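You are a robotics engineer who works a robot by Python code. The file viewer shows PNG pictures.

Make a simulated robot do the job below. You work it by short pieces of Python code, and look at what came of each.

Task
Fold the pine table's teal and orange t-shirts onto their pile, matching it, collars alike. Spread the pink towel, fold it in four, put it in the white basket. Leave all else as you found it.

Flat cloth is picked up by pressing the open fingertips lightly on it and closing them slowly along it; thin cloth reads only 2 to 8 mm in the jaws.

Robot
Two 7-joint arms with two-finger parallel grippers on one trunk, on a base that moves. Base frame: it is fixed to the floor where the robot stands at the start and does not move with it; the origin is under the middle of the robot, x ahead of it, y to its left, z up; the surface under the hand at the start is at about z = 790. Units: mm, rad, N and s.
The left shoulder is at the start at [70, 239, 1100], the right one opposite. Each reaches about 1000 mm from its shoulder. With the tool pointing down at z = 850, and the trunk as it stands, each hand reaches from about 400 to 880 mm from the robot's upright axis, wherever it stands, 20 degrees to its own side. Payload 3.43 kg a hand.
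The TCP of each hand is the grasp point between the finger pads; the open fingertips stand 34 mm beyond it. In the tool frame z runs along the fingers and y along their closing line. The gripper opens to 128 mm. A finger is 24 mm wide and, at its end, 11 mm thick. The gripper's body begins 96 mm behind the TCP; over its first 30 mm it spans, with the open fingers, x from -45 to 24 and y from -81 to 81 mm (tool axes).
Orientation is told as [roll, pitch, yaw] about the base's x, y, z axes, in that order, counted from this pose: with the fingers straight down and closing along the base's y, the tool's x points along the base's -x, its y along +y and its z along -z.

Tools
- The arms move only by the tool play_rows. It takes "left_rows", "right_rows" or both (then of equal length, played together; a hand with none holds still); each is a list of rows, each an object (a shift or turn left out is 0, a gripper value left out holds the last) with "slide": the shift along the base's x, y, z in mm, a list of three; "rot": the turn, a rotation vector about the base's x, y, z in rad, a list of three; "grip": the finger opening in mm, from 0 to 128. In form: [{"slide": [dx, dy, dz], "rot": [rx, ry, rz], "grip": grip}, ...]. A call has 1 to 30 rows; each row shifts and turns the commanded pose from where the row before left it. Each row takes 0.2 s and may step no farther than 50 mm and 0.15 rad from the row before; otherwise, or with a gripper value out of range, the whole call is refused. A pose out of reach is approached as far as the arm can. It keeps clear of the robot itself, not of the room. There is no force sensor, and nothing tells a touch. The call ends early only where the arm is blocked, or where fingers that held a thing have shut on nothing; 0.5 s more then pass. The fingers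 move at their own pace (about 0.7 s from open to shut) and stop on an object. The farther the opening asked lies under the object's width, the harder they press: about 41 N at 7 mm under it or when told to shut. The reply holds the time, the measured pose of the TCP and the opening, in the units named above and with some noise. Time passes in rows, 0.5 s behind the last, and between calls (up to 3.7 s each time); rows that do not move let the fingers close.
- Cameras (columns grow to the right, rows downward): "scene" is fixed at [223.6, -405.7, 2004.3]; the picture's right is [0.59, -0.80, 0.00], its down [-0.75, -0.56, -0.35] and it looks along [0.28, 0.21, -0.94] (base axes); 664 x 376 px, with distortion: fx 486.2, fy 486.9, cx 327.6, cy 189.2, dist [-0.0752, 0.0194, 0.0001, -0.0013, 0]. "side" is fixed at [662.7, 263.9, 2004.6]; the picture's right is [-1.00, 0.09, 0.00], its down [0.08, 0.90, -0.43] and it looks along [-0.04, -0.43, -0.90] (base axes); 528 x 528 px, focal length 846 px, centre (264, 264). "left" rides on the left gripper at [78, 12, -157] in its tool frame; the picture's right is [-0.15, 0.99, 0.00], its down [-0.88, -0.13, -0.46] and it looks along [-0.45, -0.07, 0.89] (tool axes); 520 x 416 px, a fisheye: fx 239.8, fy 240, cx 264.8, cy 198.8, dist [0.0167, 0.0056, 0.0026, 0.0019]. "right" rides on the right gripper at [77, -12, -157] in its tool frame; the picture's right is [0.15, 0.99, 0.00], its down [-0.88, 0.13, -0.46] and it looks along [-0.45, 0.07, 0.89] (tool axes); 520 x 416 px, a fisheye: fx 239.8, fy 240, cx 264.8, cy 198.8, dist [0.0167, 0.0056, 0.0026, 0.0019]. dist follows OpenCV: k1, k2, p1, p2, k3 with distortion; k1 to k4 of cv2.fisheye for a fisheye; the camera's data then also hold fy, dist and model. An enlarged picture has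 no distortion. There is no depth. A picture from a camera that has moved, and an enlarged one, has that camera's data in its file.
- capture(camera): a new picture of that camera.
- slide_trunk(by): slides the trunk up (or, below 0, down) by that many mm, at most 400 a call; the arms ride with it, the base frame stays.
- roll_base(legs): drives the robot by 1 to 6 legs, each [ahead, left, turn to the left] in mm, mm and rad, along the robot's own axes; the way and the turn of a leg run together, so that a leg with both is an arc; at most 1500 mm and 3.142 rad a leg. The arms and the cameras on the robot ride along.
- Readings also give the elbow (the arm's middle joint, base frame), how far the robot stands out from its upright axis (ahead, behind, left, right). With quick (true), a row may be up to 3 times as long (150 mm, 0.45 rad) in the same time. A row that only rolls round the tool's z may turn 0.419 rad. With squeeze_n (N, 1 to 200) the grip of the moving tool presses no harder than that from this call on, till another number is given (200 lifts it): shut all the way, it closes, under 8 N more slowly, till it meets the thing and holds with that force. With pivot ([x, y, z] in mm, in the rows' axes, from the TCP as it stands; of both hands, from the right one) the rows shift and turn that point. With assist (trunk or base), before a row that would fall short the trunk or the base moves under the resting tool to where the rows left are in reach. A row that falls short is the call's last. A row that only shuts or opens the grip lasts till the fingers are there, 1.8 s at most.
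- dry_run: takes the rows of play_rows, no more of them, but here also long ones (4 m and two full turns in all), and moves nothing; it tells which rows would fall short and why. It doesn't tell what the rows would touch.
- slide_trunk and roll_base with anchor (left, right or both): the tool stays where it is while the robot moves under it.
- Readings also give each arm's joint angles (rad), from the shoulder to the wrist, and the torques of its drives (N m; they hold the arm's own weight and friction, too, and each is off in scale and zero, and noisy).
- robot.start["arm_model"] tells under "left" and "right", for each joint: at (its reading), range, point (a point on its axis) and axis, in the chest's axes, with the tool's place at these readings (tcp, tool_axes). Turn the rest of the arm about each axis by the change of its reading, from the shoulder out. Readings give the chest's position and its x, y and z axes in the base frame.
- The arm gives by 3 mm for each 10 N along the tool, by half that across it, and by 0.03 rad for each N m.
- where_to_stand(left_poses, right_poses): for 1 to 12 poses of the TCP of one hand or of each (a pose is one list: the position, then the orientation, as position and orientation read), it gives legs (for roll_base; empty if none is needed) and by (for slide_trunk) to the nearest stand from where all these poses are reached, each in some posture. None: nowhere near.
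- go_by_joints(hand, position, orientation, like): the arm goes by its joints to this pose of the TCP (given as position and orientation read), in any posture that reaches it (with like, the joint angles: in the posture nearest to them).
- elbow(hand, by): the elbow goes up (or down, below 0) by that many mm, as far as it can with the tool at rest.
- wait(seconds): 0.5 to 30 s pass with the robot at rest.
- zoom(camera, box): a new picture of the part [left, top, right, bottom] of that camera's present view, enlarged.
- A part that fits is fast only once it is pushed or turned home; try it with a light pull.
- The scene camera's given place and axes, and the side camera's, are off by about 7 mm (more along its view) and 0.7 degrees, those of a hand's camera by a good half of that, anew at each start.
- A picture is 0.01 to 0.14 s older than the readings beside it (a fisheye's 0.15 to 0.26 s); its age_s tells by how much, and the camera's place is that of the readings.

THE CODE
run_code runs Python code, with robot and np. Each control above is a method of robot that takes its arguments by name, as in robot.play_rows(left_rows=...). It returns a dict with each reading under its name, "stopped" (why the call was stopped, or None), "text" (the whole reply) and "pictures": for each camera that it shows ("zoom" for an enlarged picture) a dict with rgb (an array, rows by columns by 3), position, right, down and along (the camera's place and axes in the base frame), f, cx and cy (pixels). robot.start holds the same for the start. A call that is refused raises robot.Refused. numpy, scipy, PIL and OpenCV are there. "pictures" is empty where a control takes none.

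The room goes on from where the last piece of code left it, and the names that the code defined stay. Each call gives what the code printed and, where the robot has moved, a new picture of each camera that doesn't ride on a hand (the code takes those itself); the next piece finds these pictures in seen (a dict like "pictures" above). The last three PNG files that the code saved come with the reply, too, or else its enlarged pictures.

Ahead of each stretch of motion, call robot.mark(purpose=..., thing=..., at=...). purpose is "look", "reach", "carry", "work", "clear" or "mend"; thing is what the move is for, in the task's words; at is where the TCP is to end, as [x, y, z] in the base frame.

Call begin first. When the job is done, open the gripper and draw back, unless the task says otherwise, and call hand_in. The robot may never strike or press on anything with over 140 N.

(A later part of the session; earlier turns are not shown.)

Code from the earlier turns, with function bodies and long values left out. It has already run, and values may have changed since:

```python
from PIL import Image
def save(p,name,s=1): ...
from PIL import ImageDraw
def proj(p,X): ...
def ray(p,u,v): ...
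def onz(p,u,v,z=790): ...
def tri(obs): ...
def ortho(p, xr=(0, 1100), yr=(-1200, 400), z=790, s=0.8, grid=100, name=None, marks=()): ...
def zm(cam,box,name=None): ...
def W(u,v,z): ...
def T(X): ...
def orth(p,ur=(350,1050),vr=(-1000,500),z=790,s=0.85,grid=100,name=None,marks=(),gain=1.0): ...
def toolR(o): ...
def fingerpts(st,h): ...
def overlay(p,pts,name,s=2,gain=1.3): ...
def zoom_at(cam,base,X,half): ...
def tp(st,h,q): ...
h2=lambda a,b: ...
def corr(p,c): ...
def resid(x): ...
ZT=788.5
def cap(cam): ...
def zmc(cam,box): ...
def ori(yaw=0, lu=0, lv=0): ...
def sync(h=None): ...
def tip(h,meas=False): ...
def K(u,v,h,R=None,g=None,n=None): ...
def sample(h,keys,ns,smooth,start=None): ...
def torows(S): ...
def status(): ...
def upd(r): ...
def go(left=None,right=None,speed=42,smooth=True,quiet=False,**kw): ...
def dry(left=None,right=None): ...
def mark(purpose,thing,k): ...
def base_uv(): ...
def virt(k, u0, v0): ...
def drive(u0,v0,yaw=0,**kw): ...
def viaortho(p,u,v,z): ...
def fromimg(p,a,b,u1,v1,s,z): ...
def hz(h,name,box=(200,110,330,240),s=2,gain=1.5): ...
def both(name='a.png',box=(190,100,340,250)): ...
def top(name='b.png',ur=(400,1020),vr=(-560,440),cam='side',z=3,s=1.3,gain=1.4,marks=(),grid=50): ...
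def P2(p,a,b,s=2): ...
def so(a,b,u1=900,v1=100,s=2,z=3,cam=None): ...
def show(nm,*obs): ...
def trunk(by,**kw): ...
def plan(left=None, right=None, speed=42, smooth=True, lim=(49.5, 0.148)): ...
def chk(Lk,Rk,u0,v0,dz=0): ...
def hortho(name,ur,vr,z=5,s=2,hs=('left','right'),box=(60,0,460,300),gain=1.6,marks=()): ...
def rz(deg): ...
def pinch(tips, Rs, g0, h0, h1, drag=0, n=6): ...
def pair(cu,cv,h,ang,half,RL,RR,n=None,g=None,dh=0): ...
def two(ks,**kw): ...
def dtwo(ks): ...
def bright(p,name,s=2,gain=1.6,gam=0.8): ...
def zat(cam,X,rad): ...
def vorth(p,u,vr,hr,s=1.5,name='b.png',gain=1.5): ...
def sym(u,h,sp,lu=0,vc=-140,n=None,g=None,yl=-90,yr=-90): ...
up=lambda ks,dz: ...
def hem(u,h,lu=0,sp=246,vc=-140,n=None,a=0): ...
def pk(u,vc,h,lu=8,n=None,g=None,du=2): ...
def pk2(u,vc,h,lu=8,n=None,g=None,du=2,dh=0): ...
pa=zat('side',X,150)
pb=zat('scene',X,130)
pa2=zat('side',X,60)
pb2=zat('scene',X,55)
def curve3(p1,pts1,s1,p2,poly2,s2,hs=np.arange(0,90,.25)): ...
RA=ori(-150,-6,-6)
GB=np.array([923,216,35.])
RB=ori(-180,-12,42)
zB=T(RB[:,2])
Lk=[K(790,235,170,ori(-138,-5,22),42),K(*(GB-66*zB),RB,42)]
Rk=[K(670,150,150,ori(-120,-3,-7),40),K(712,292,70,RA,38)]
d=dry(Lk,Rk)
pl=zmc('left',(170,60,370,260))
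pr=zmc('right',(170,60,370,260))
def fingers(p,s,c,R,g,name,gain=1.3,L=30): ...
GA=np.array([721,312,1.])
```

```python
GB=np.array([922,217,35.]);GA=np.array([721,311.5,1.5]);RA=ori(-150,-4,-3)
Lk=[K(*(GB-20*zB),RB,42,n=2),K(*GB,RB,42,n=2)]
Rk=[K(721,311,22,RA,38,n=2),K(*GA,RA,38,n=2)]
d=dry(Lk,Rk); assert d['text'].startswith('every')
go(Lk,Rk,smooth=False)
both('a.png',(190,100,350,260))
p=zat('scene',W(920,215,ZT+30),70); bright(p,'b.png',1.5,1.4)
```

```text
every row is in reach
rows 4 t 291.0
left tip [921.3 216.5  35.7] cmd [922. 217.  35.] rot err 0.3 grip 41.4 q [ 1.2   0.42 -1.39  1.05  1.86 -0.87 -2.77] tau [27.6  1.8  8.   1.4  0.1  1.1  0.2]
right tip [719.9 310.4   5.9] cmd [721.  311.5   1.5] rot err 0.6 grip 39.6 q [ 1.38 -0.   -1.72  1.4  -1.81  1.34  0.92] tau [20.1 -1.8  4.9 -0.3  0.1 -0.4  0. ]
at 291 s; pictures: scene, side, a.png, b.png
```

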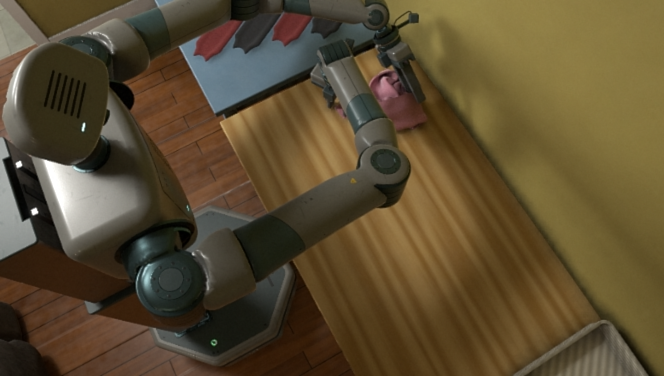

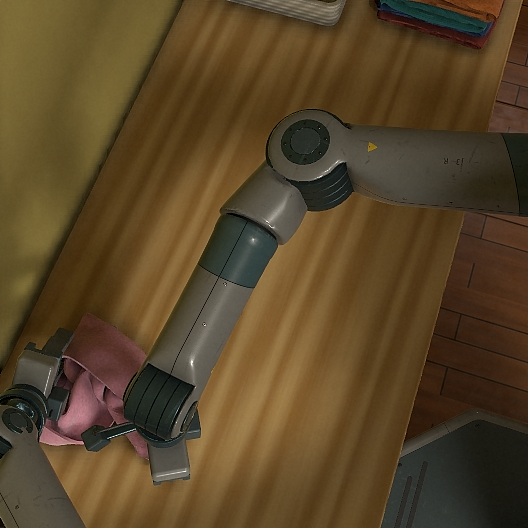

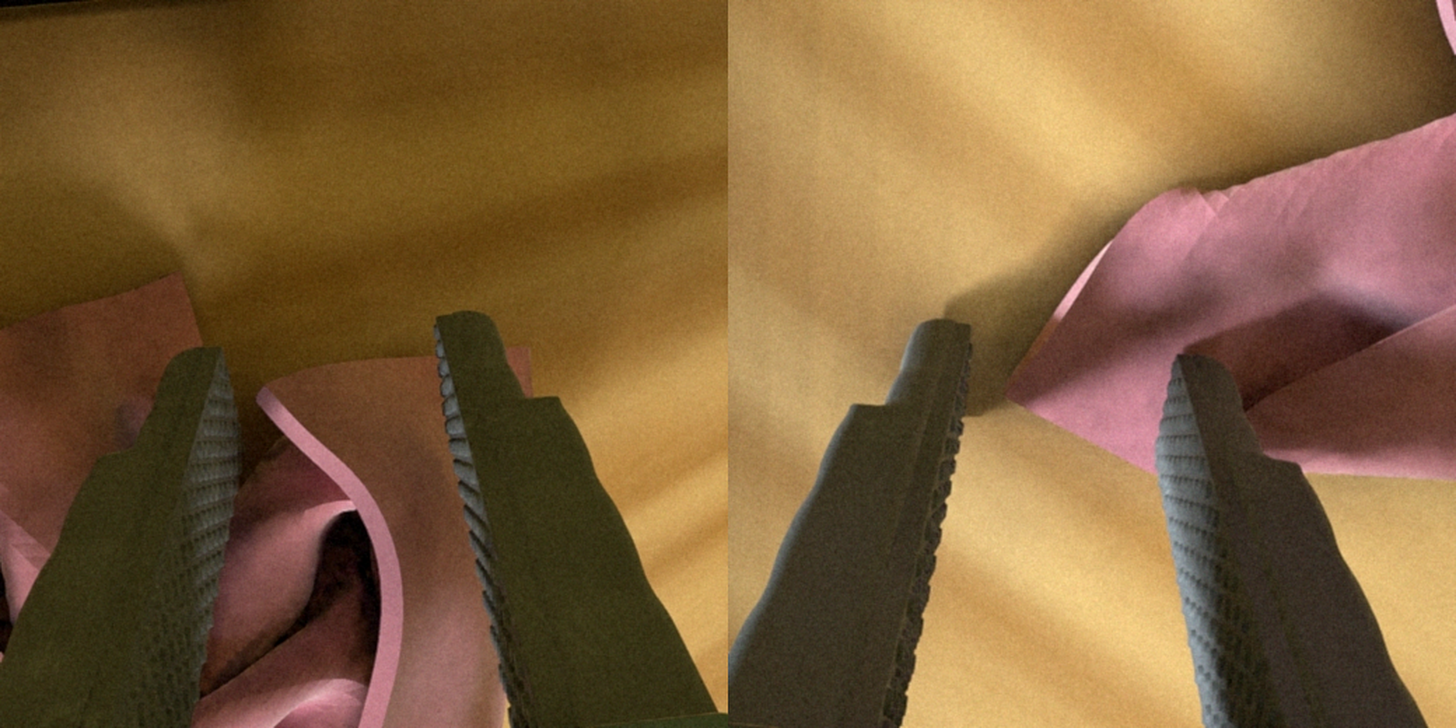

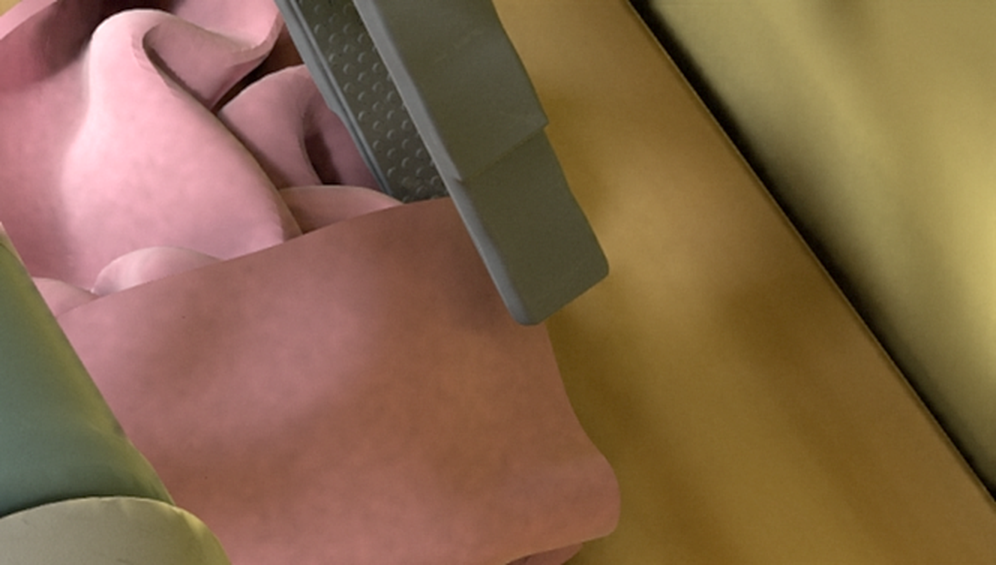

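```python
mark('work','pink towel',(921,214,38))
yB=T(RB[:,1]);GB2=GB+4*yB+[-1.5,0,0]
pk_=pinch({'right':(721,311.5,(0.5,-0.866))},{},38,1.5,1.5,0,5)
go([K(*(GB+.7*(GB2-GB)),None,14,n=5),K(*GB2,None,0,n=2)],pk_['right'],smooth=False)
both('a.png',(190,100,350,260))
p=zat('scene',W(920,215,ZT+30),70); bright(p,'b.png',1.5,1.4)
```

```text
rows 8 t 298.0
left tip [920.2 213.7  38.6] cmd [920.2 214.   37.7] rot err 0.3 grip 6.8 q [ 1.22  0.42 -1.42  1.06  1.88 -0.86 -2.76] tau [27.7  3.   8.7  1.2 -0.2  1.4  0.3]
right tip [727.5 297.8   6.3] cmd [729.5 296.8   1.5] rot err 0.4 grip 7.6 q [ 1.38  0.03 -1.72  1.41 -1.8   1.32  0.89] tau [19.9  1.7  3.6 -1.5 -0.4  0.7 -0. ]
at 298 s; pictures: scene, side, a.png, b.png
```

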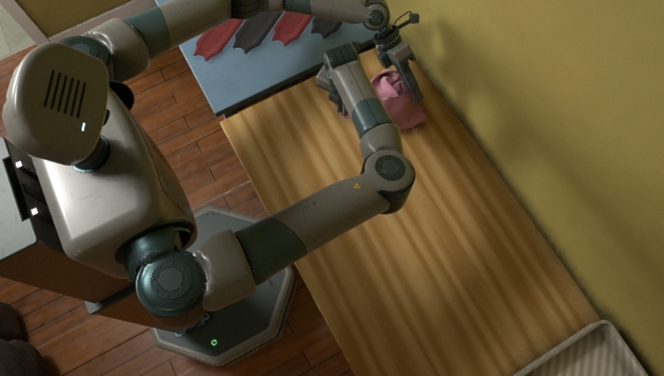

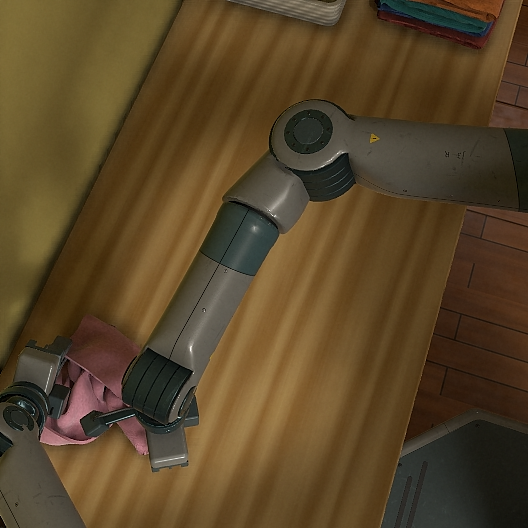

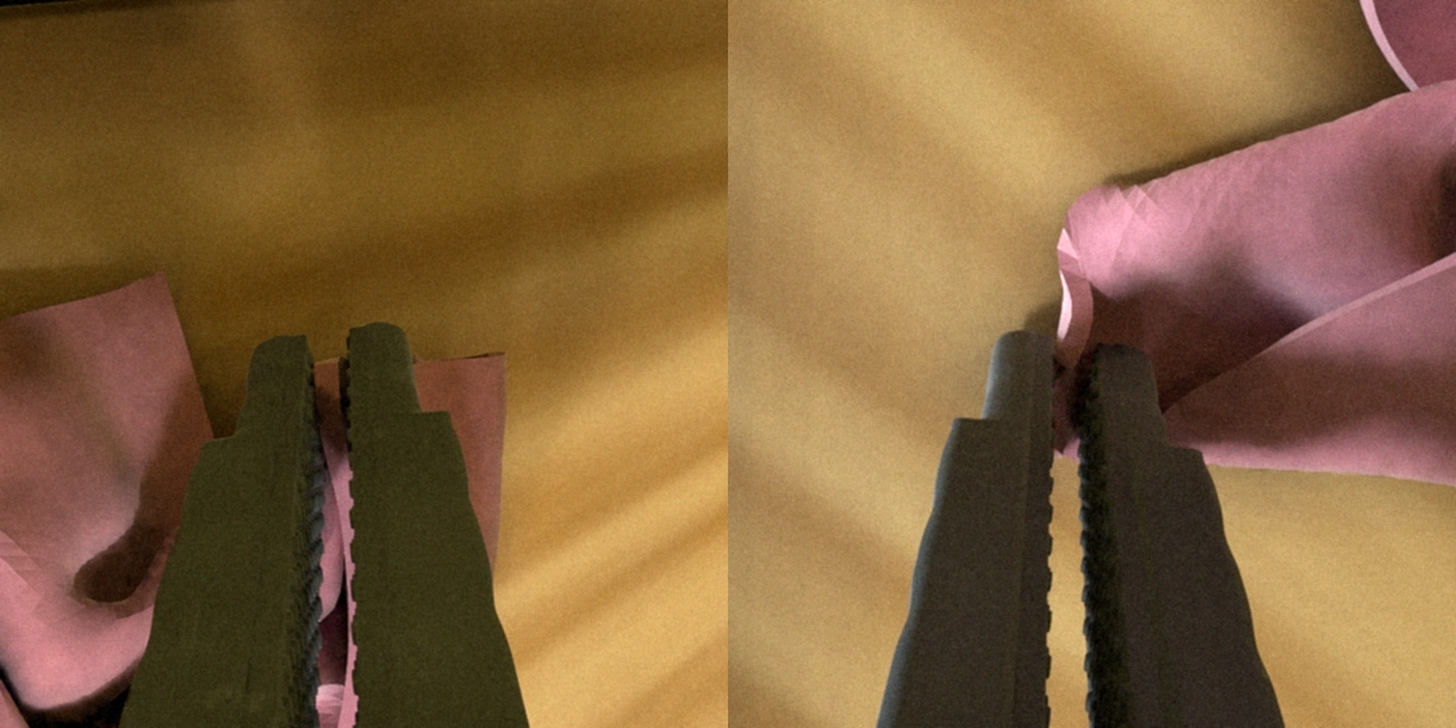

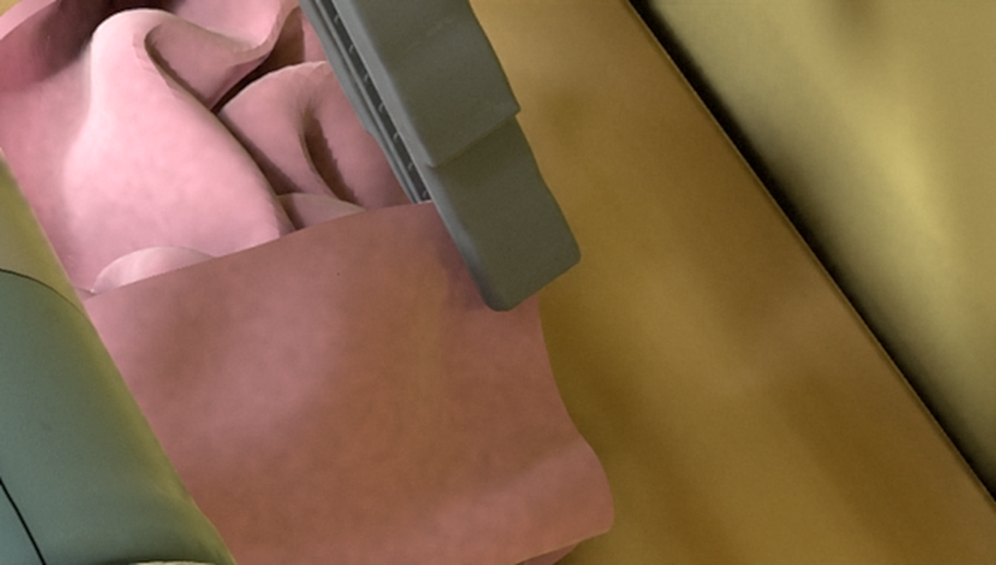

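```python
L1=[K(912,222,75,ori(-176,-11,36)),K(890,240,125,ori(-163,-8,25))]
R1=[K(726,275,40,ori(-145,-4,-3)),K(712,210,95,ori(-118,-2,-4))]
L2=[K(800,290,235,ori(-130,-2,12)),K(670,295,340,ori(-102,0,6)),K(570,295,400,ori(-90,0,3))]
R2=[K(665,130,220,ori(-62,0,-4)),K(625,72,340,ori(-2,0,-2)),K(570,62,400,ori(30,0,0))]
d=dry(L1+L2,R1+R2); assert d['text'].startswith('every')
go(L1,R1)
both('a.png',(130,60,400,330))
p=zat('scene',W(830,220,ZT+70),170); bright(p,'b.png',1.5,1.4)
p=zat('side',W(830,220,ZT+70),170); bright(p,'c.png',1.5,1.4)
```

```text
every row is in reach
rows 6 t 300.0
left tip [889.9 239.9 124.6] cmd [890. 240. 125.] rot err 0.1 grip 6.8 q [ 1.5   0.45 -1.61  1.28  1.74 -1.07 -2.08] tau [29.2  1.9  8.3 -0.2 -0.4  1.3  0.2]
right tip [711.1 208.5  95.1] cmd [712. 210.  95.] rot err 0.4 grip 3.2 q [ 1.53  0.26 -1.68  1.7  -1.66  1.39  0.37] tau [25.1  0.2  8.7  0.   0.  -0.  -0.1]
at 301 s; pictures: scene, side, a.png, b.png, c.png
```

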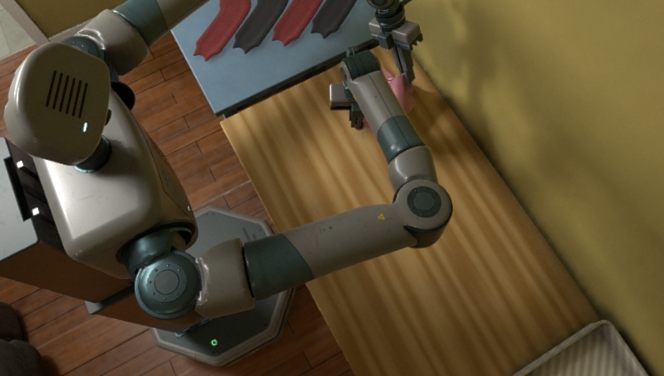

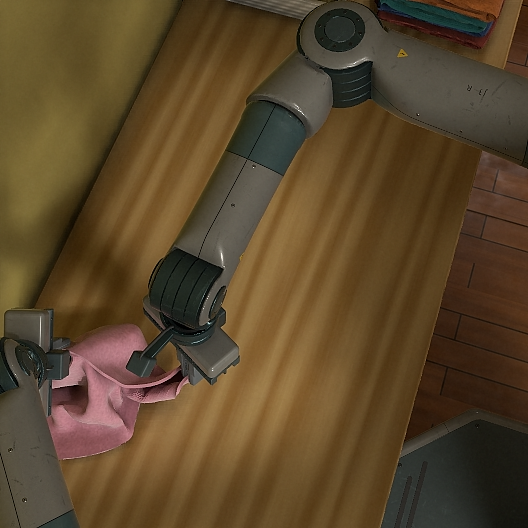

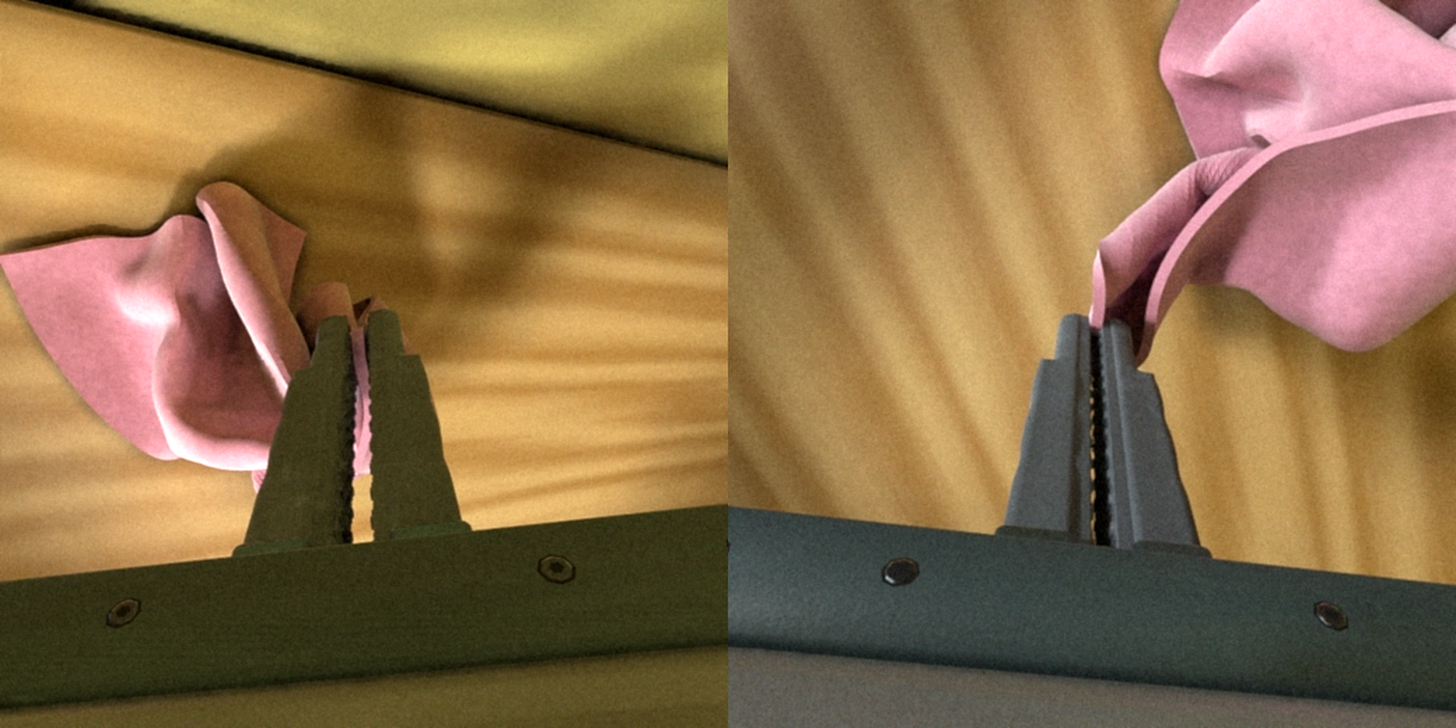

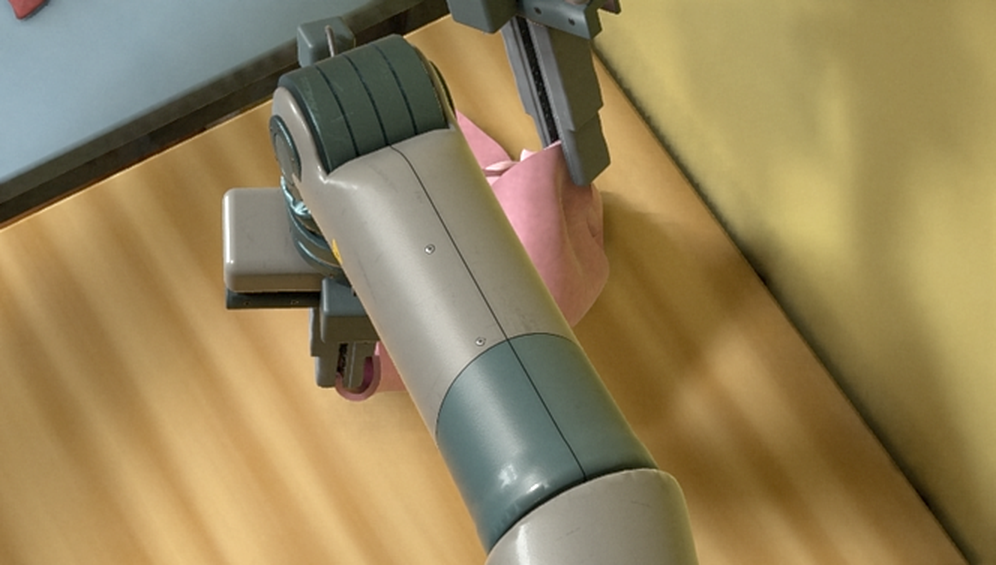

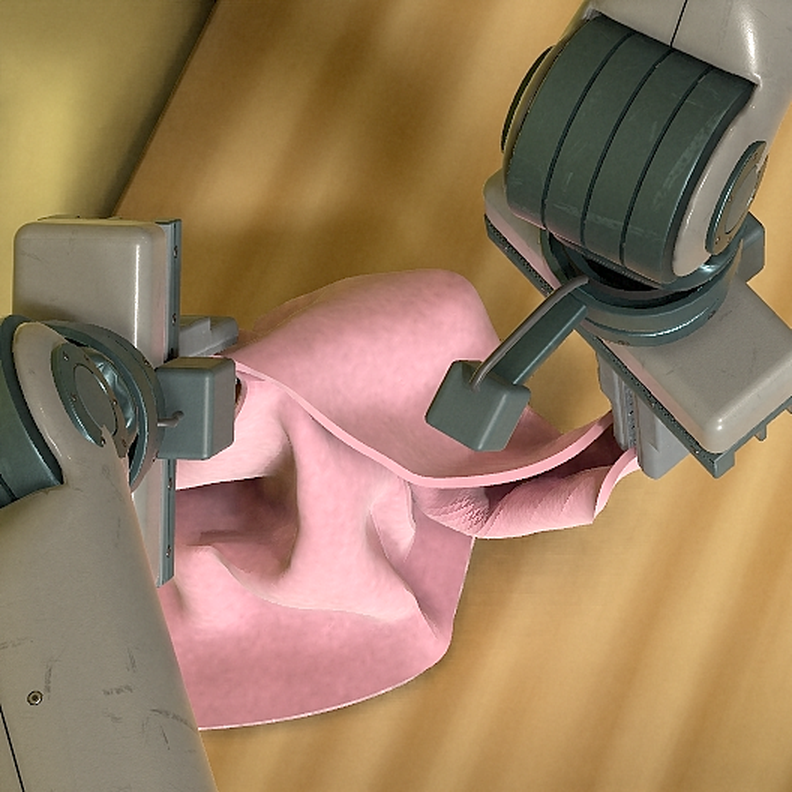

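```python
X=W(888,240,ZT+115)
p=zat('right',X,90); bright(p,'a.png',1.8,1.3)
p=zmc('left',(215,130,315,230)); bright(p,'b.png',1.4,1.8)
p=zat('side',X,60); bright(p,'c.png',1.5,1.3)
```

```text
at 301 s; pictures: a.png, b.png, c.png
```

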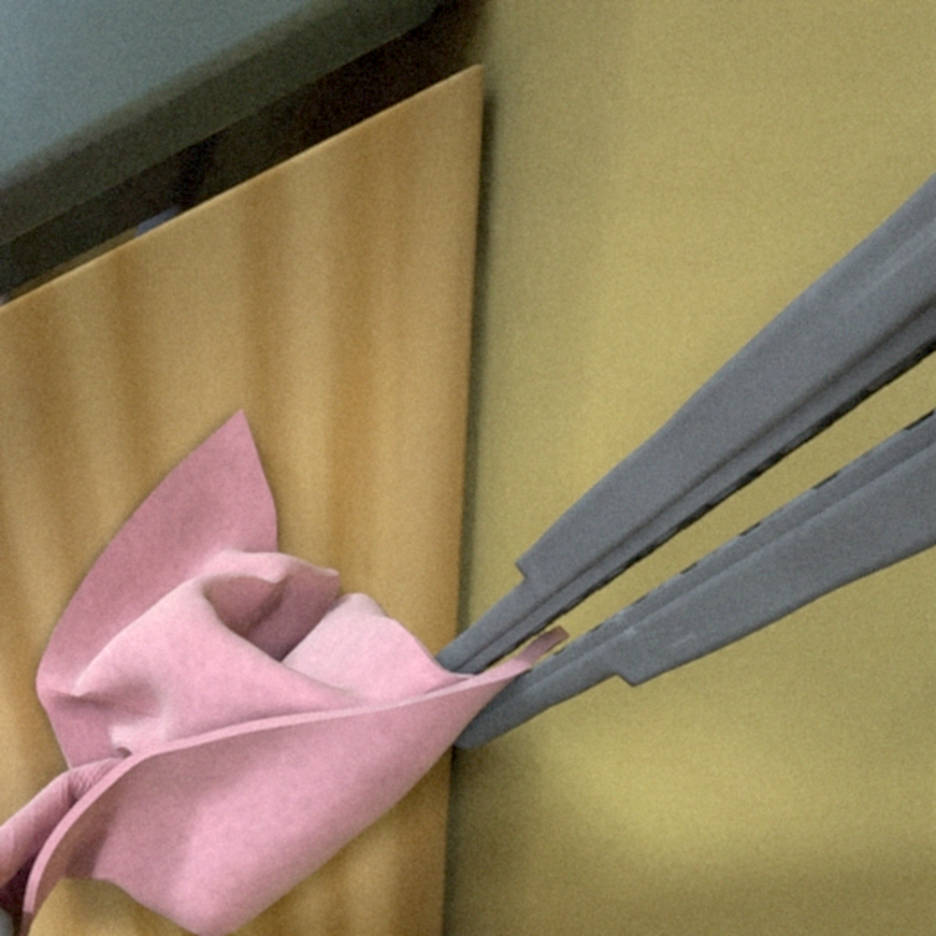

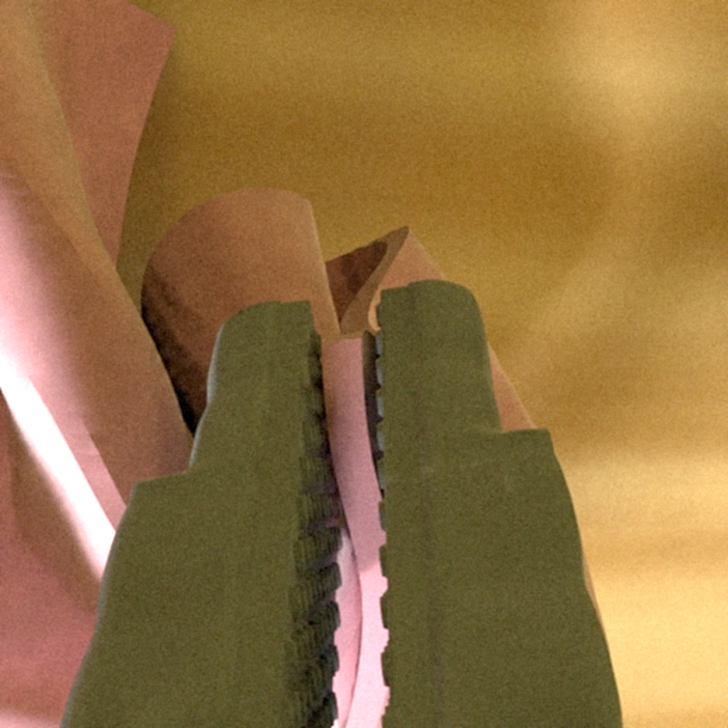

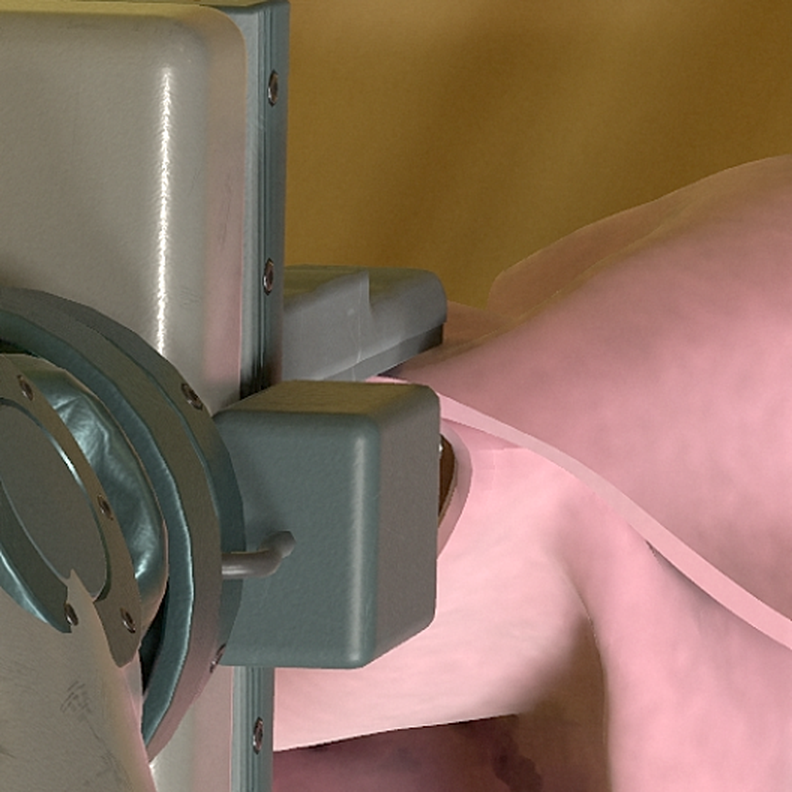

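```python
pl=zmc('left',(90,100,300,310));bright(pl,'a.png',1.6,1.3)
pr=zat('right',W(880,300,ZT+20),170);bright(pr,'b.png',1.6,1.3)
hortho('c.png',(700,1000),(130,430),z=4,s=2.4,hs=('left','right'),box=(0,0,520,416),gain=1.3)
```

```text
at 301 s; pictures: a.png, b.png, c.png
```

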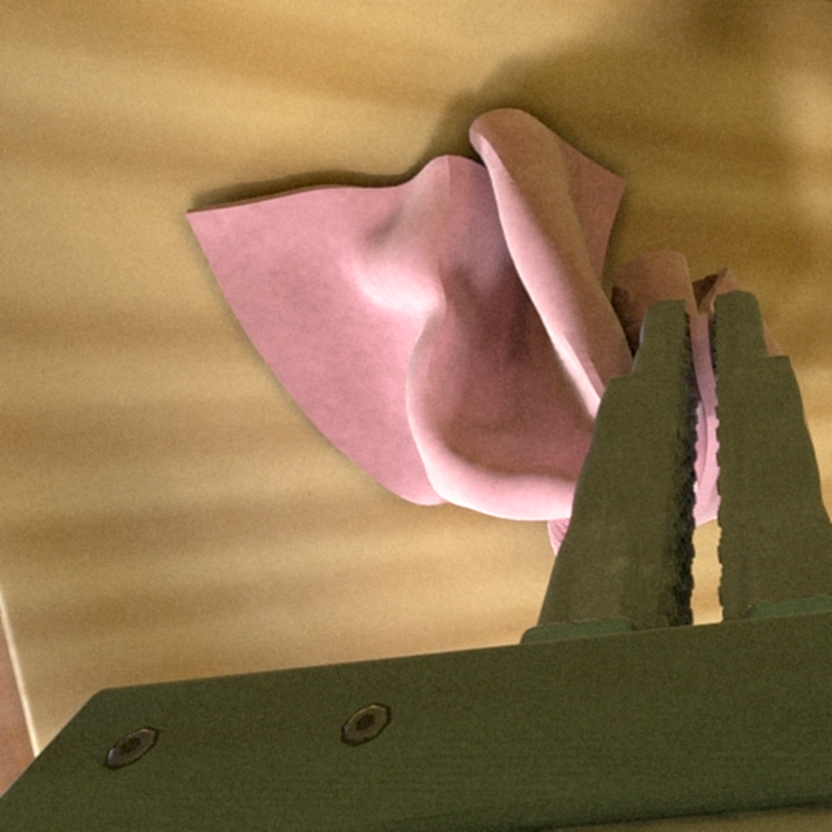

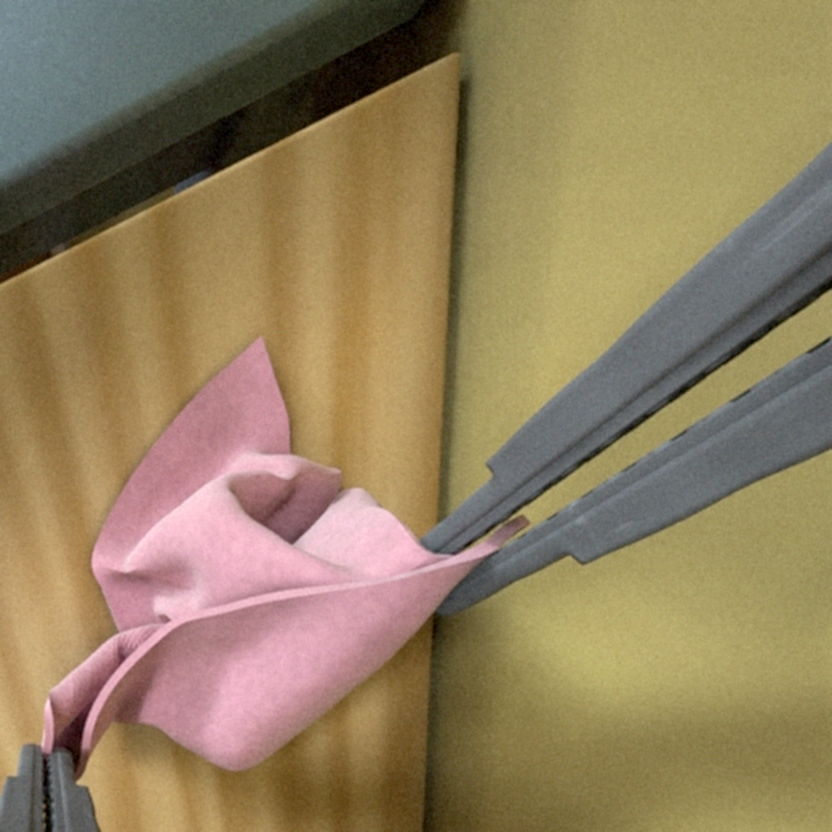

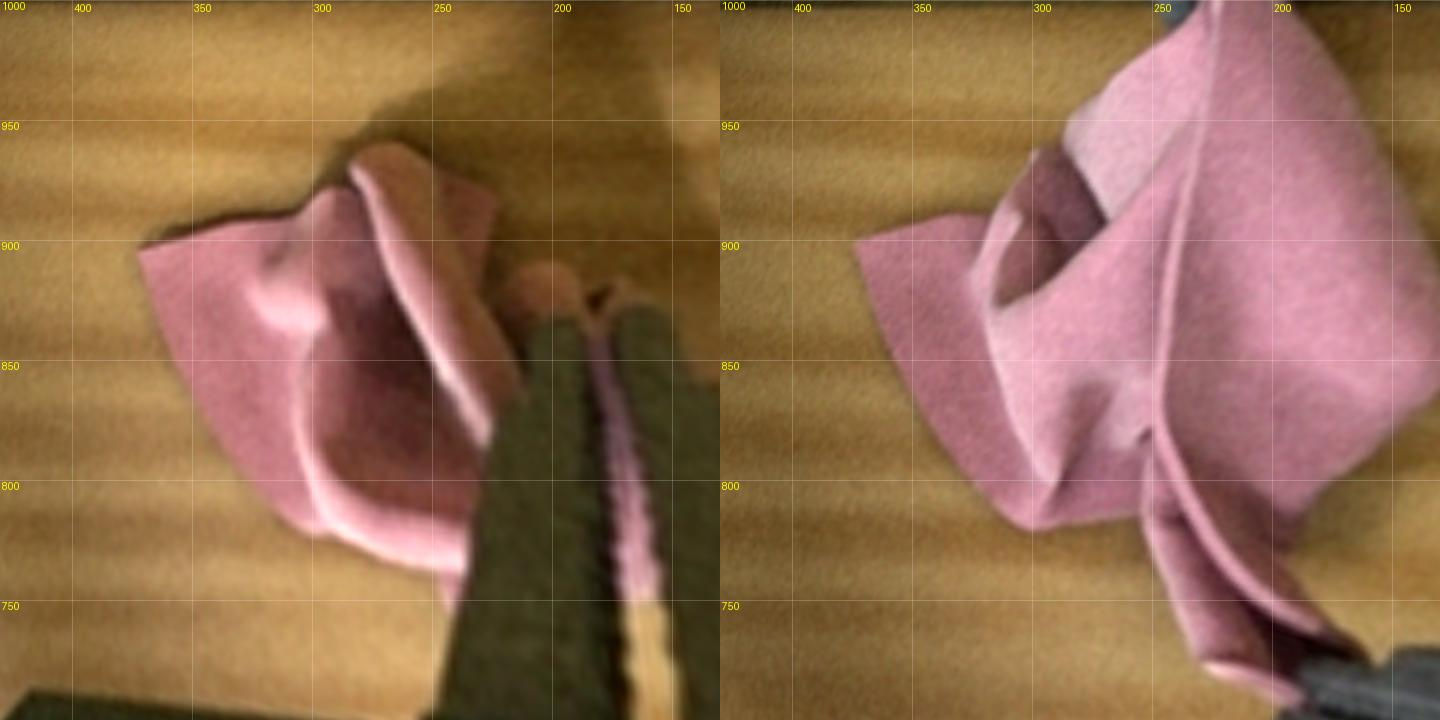

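```python
mark('mend','pink towel',(891,359,30))
RD=ori(-200,-3,0)
L=[K(880,212,78,ori(-168,-8,22),None,n=2),K(880,212,76,None,38,n=2),K(878,236,108,ori(-174,-7,18),38,n=2),K(884,320,95,ori(-190,-5,8),38,n=3),K(891,359,36,RD,38,n=3)]
d=dry(L,None); assert d['text'].startswith('every')
go(L,None)
pl=zmc('left',(170,60,370,260));pr=zat('right',W(870,300,ZT+20),170);bright(pr,'b.png',1.6,1.3)
GD=np.array([891,359,1.]);fingers(pl,1.6,GD,RD,38,'a.png')
hortho('c.png',(700,1000),(130,430),z=4,s=2.4,hs=('left','right'),box=(0,0,520,416),gain=1.3)
```

```text
every row is in reach
rows 12 t 303.9
left tip [891.3 358.9  36. ] cmd [891. 359.  36.] rot err 0.4 grip 37.8 q [ 1.49  0.38 -1.78  1.11  1.58 -1.28 -2.76] tau [28.9  0.9  7.  -1.7 -0.6  0.9  0.2]
right tip [710.8 208.5  95.1] cmd [712. 210.  95.] rot err 0.5 grip 3.2 q [ 1.53  0.26 -1.68  1.7  -1.66  1.38  0.37] tau [24.9  0.4  9.  -0.2 -0.1 -0.1 -0.1]
at 304 s; pictures: scene, side, b.png, a.png, c.png
```

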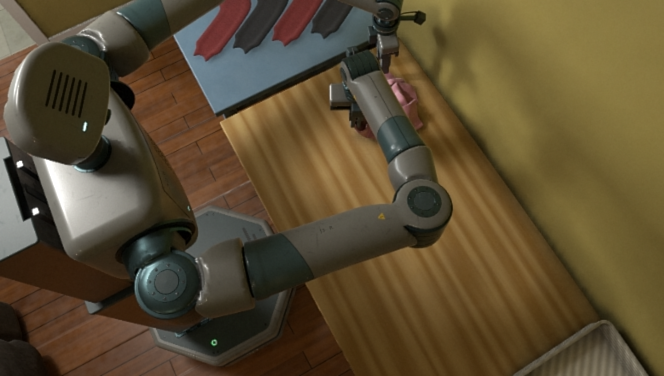

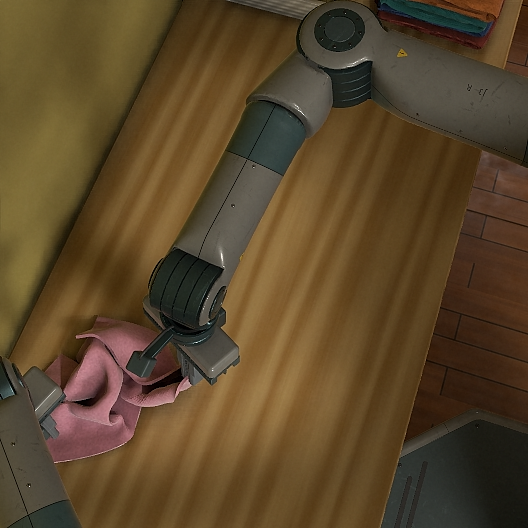

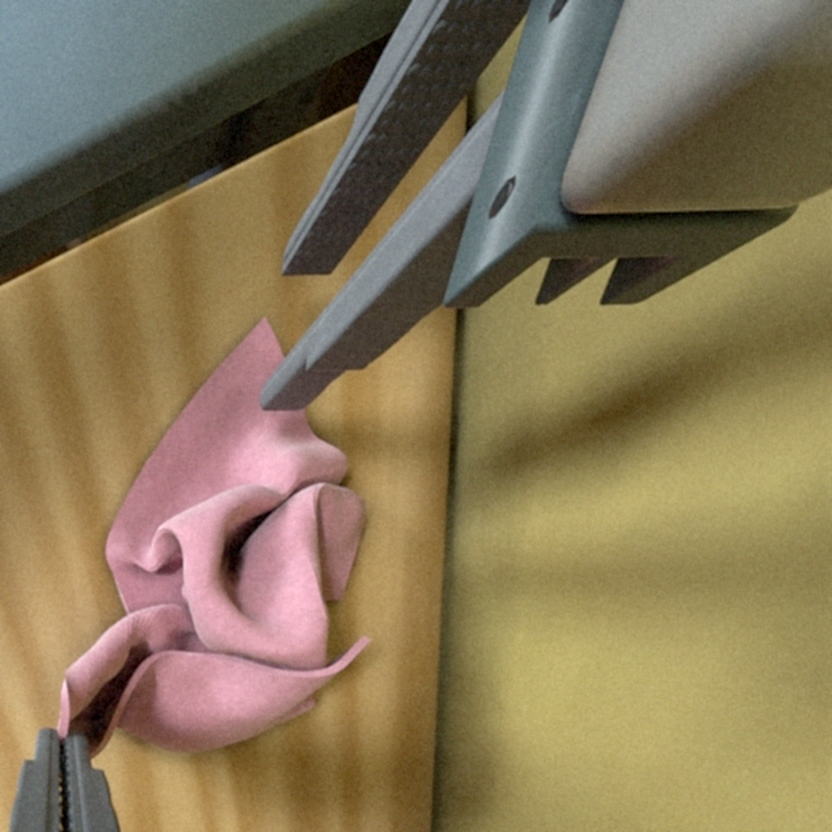

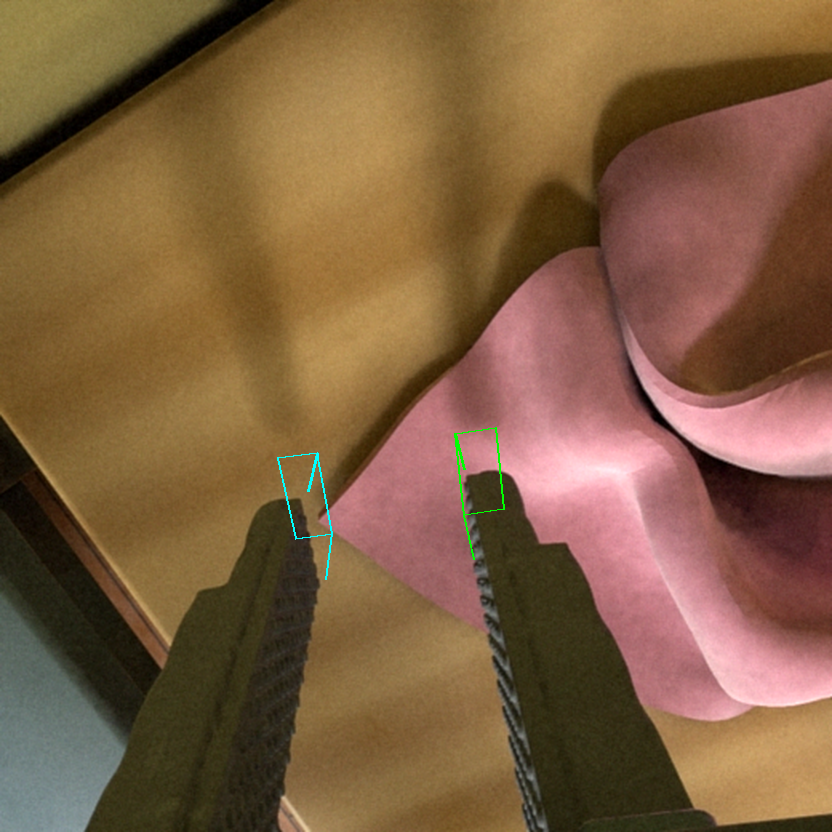

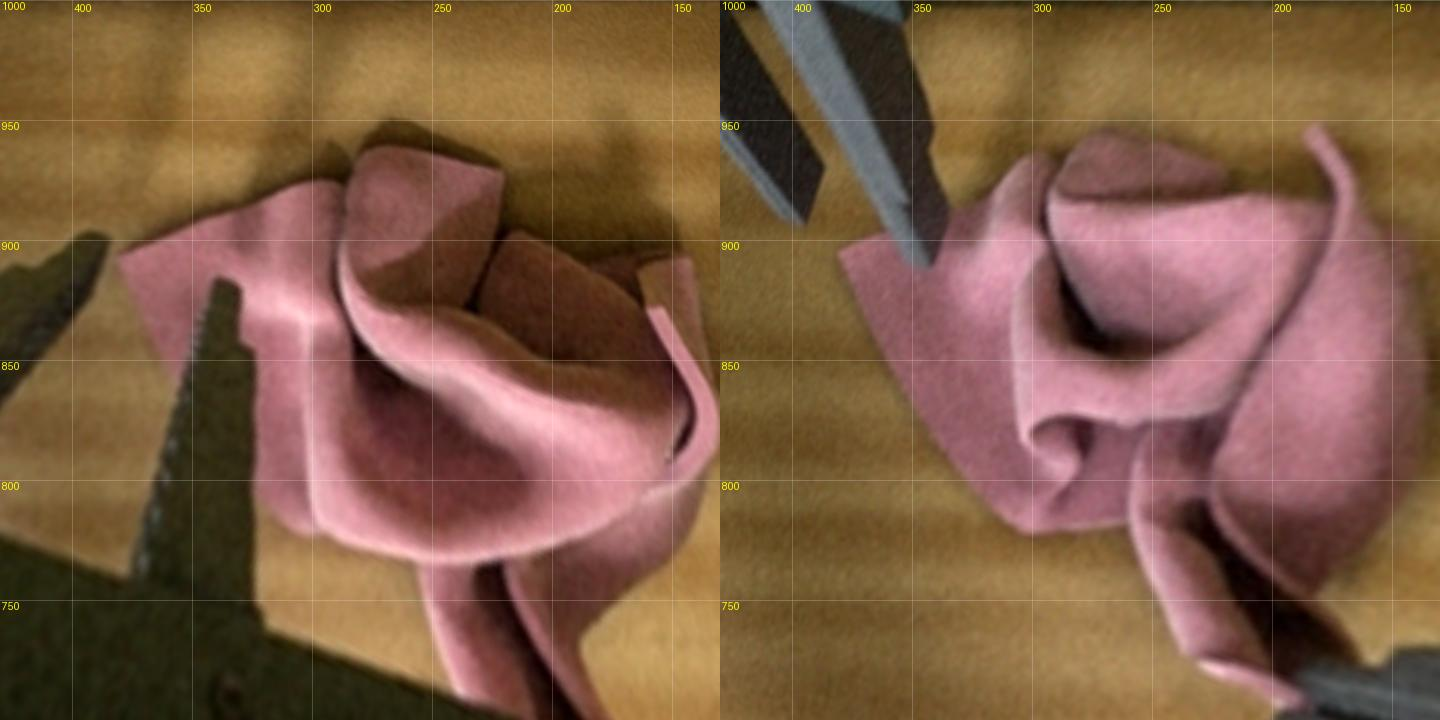

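```python
RD=ori(-201,0,0)
mark('reach','pink towel',(889.5,367,1))
go([K(889.5,367,14,RD,38,n=2),K(889.5,367,1,RD,38,n=2)],None,smooth=False)
hz('left','b.png',(190,100,350,260),1.4,1.3)
mark('work','pink towel',(883,351,1))
go(**pinch({'left':(889.5,367,(-0.36,-0.93))},{},38,1,1,0,5),smooth=False)
hz('left','a.png',(190,100,350,260),1.4,1.3)
```

```text
rows 4 t 305.2
left tip [889.8 366.3   4.5] cmd [889.5 367.    1. ] rot err 0.5 grip 37.8 q [ 1.45  0.35 -1.8   0.99  1.63 -1.28 -2.86] tau [24.4 -0.1  6.9 -2.5 -0.7  1.1  0.3]
right tip [710.4 208.3  95.6] cmd [712. 210.  95.] rot err 0.5 grip 3.2 q [ 1.53  0.26 -1.68  1.7  -1.66  1.39  0.37] tau [24.2 -0.4  8.5 -0.6 -0.  -0.2 -0.1]
rows 8 t 307.2
left tip [885.  351.6   4.7] cmd [883.4 351.1   1. ] rot err 0.3 grip 2.9 q [ 1.45  0.34 -1.8   1.02  1.61 -1.28 -2.82] tau [23.7 -1.   5.4 -0.6 -0.1  1.1  0.3]
right tip [710.6 208.4  95.2] cmd [712. 210.  95.] rot err 0.5 grip 3.2 q [ 1.53  0.26 -1.68  1.7  -1.66  1.39  0.37] tau [24.8  0.   8.9 -0.3 -0.  -0.1 -0.1]
at 307 s; pictures: scene, side, b.png, a.png
```

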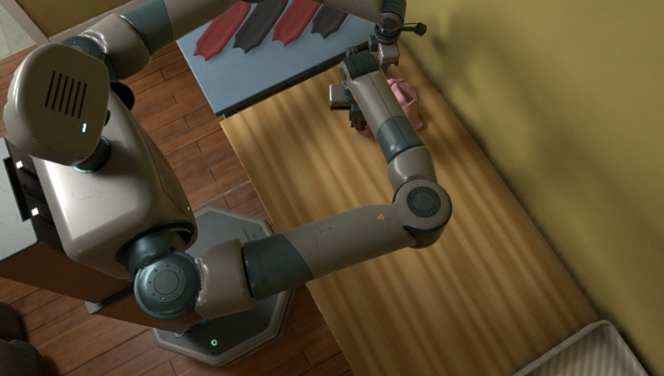

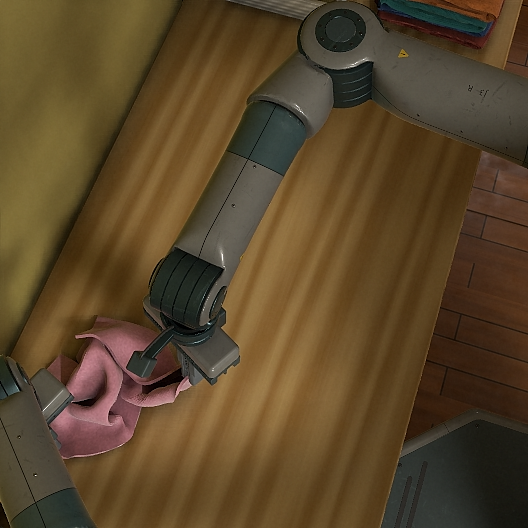

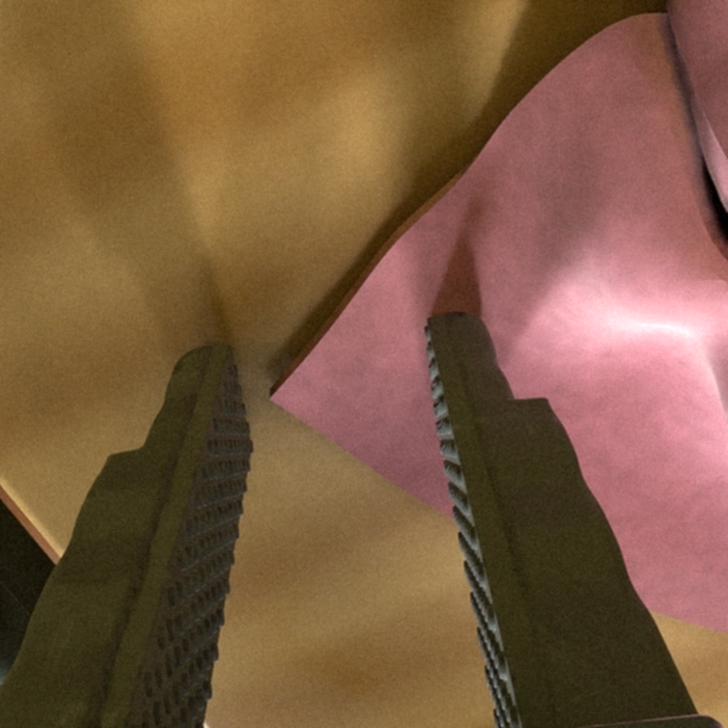

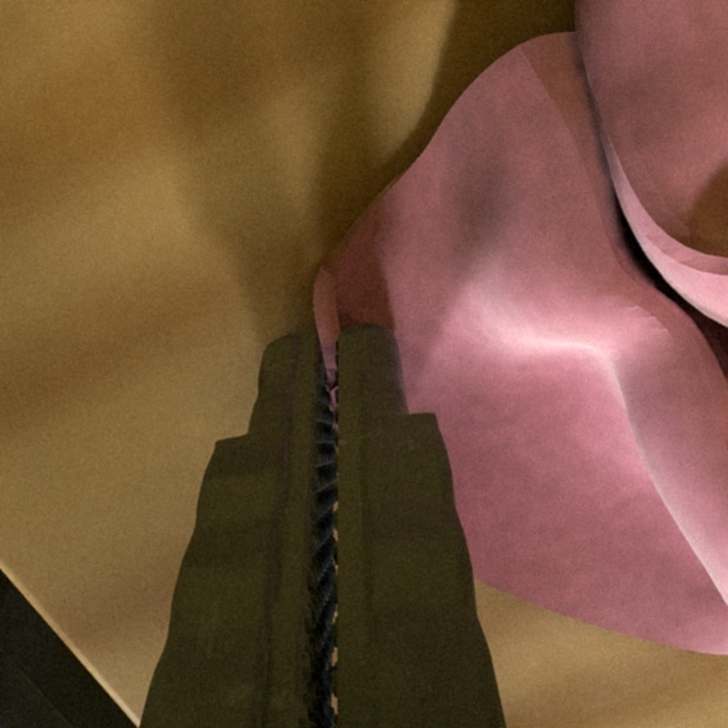

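```python
mark('work','pink towel',(840,345,335))
L=[K(876,350,70,ori(-192,0,0)),K(852,348,200,ori(-155,0,0)),K(835,345,335,ori(-122,0,0))]
R_=[K(725,170,135,ori(-108,-1,-3)),K(785,90,235,ori(-82,0,0)),K(835,50,335,ori(-58,0,0))]
d=dry(L,R_); assert d['text'].startswith('every')
go(L,R_)
p=zat('scene',W(835,200,ZT+190),260); bright(p,'b.png',1.7,1.4)
p=zat('side',W(835,200,ZT+190),260); bright(p,'c.png',1.7,1.4)
both('a.png',(60,0,460,400))
```

```text
every row is in reach
rows 12 t 311.1
left tip [835.5 344.9 334.8] cmd [835. 345. 335.] rot err 0.4 grip 2.5 q [ 1.93  0.43 -1.72  1.26  1.87 -1.66 -1.31] tau [27.5 -0.2  8.8 -3.3 -0.6  0.6  0.4]
right tip [834.6  48.3 334.6] cmd [835.  50. 335.] rot err 0.3 grip 2.9 q [ 1.82  0.38 -1.52  1.25 -1.4   1.77 -1.24] tau [26.7 -1.2  7.8 -1.9  0.  -0.1 -0.1]
at 313 s; pictures: scene, side, b.png, c.png, a.png
```

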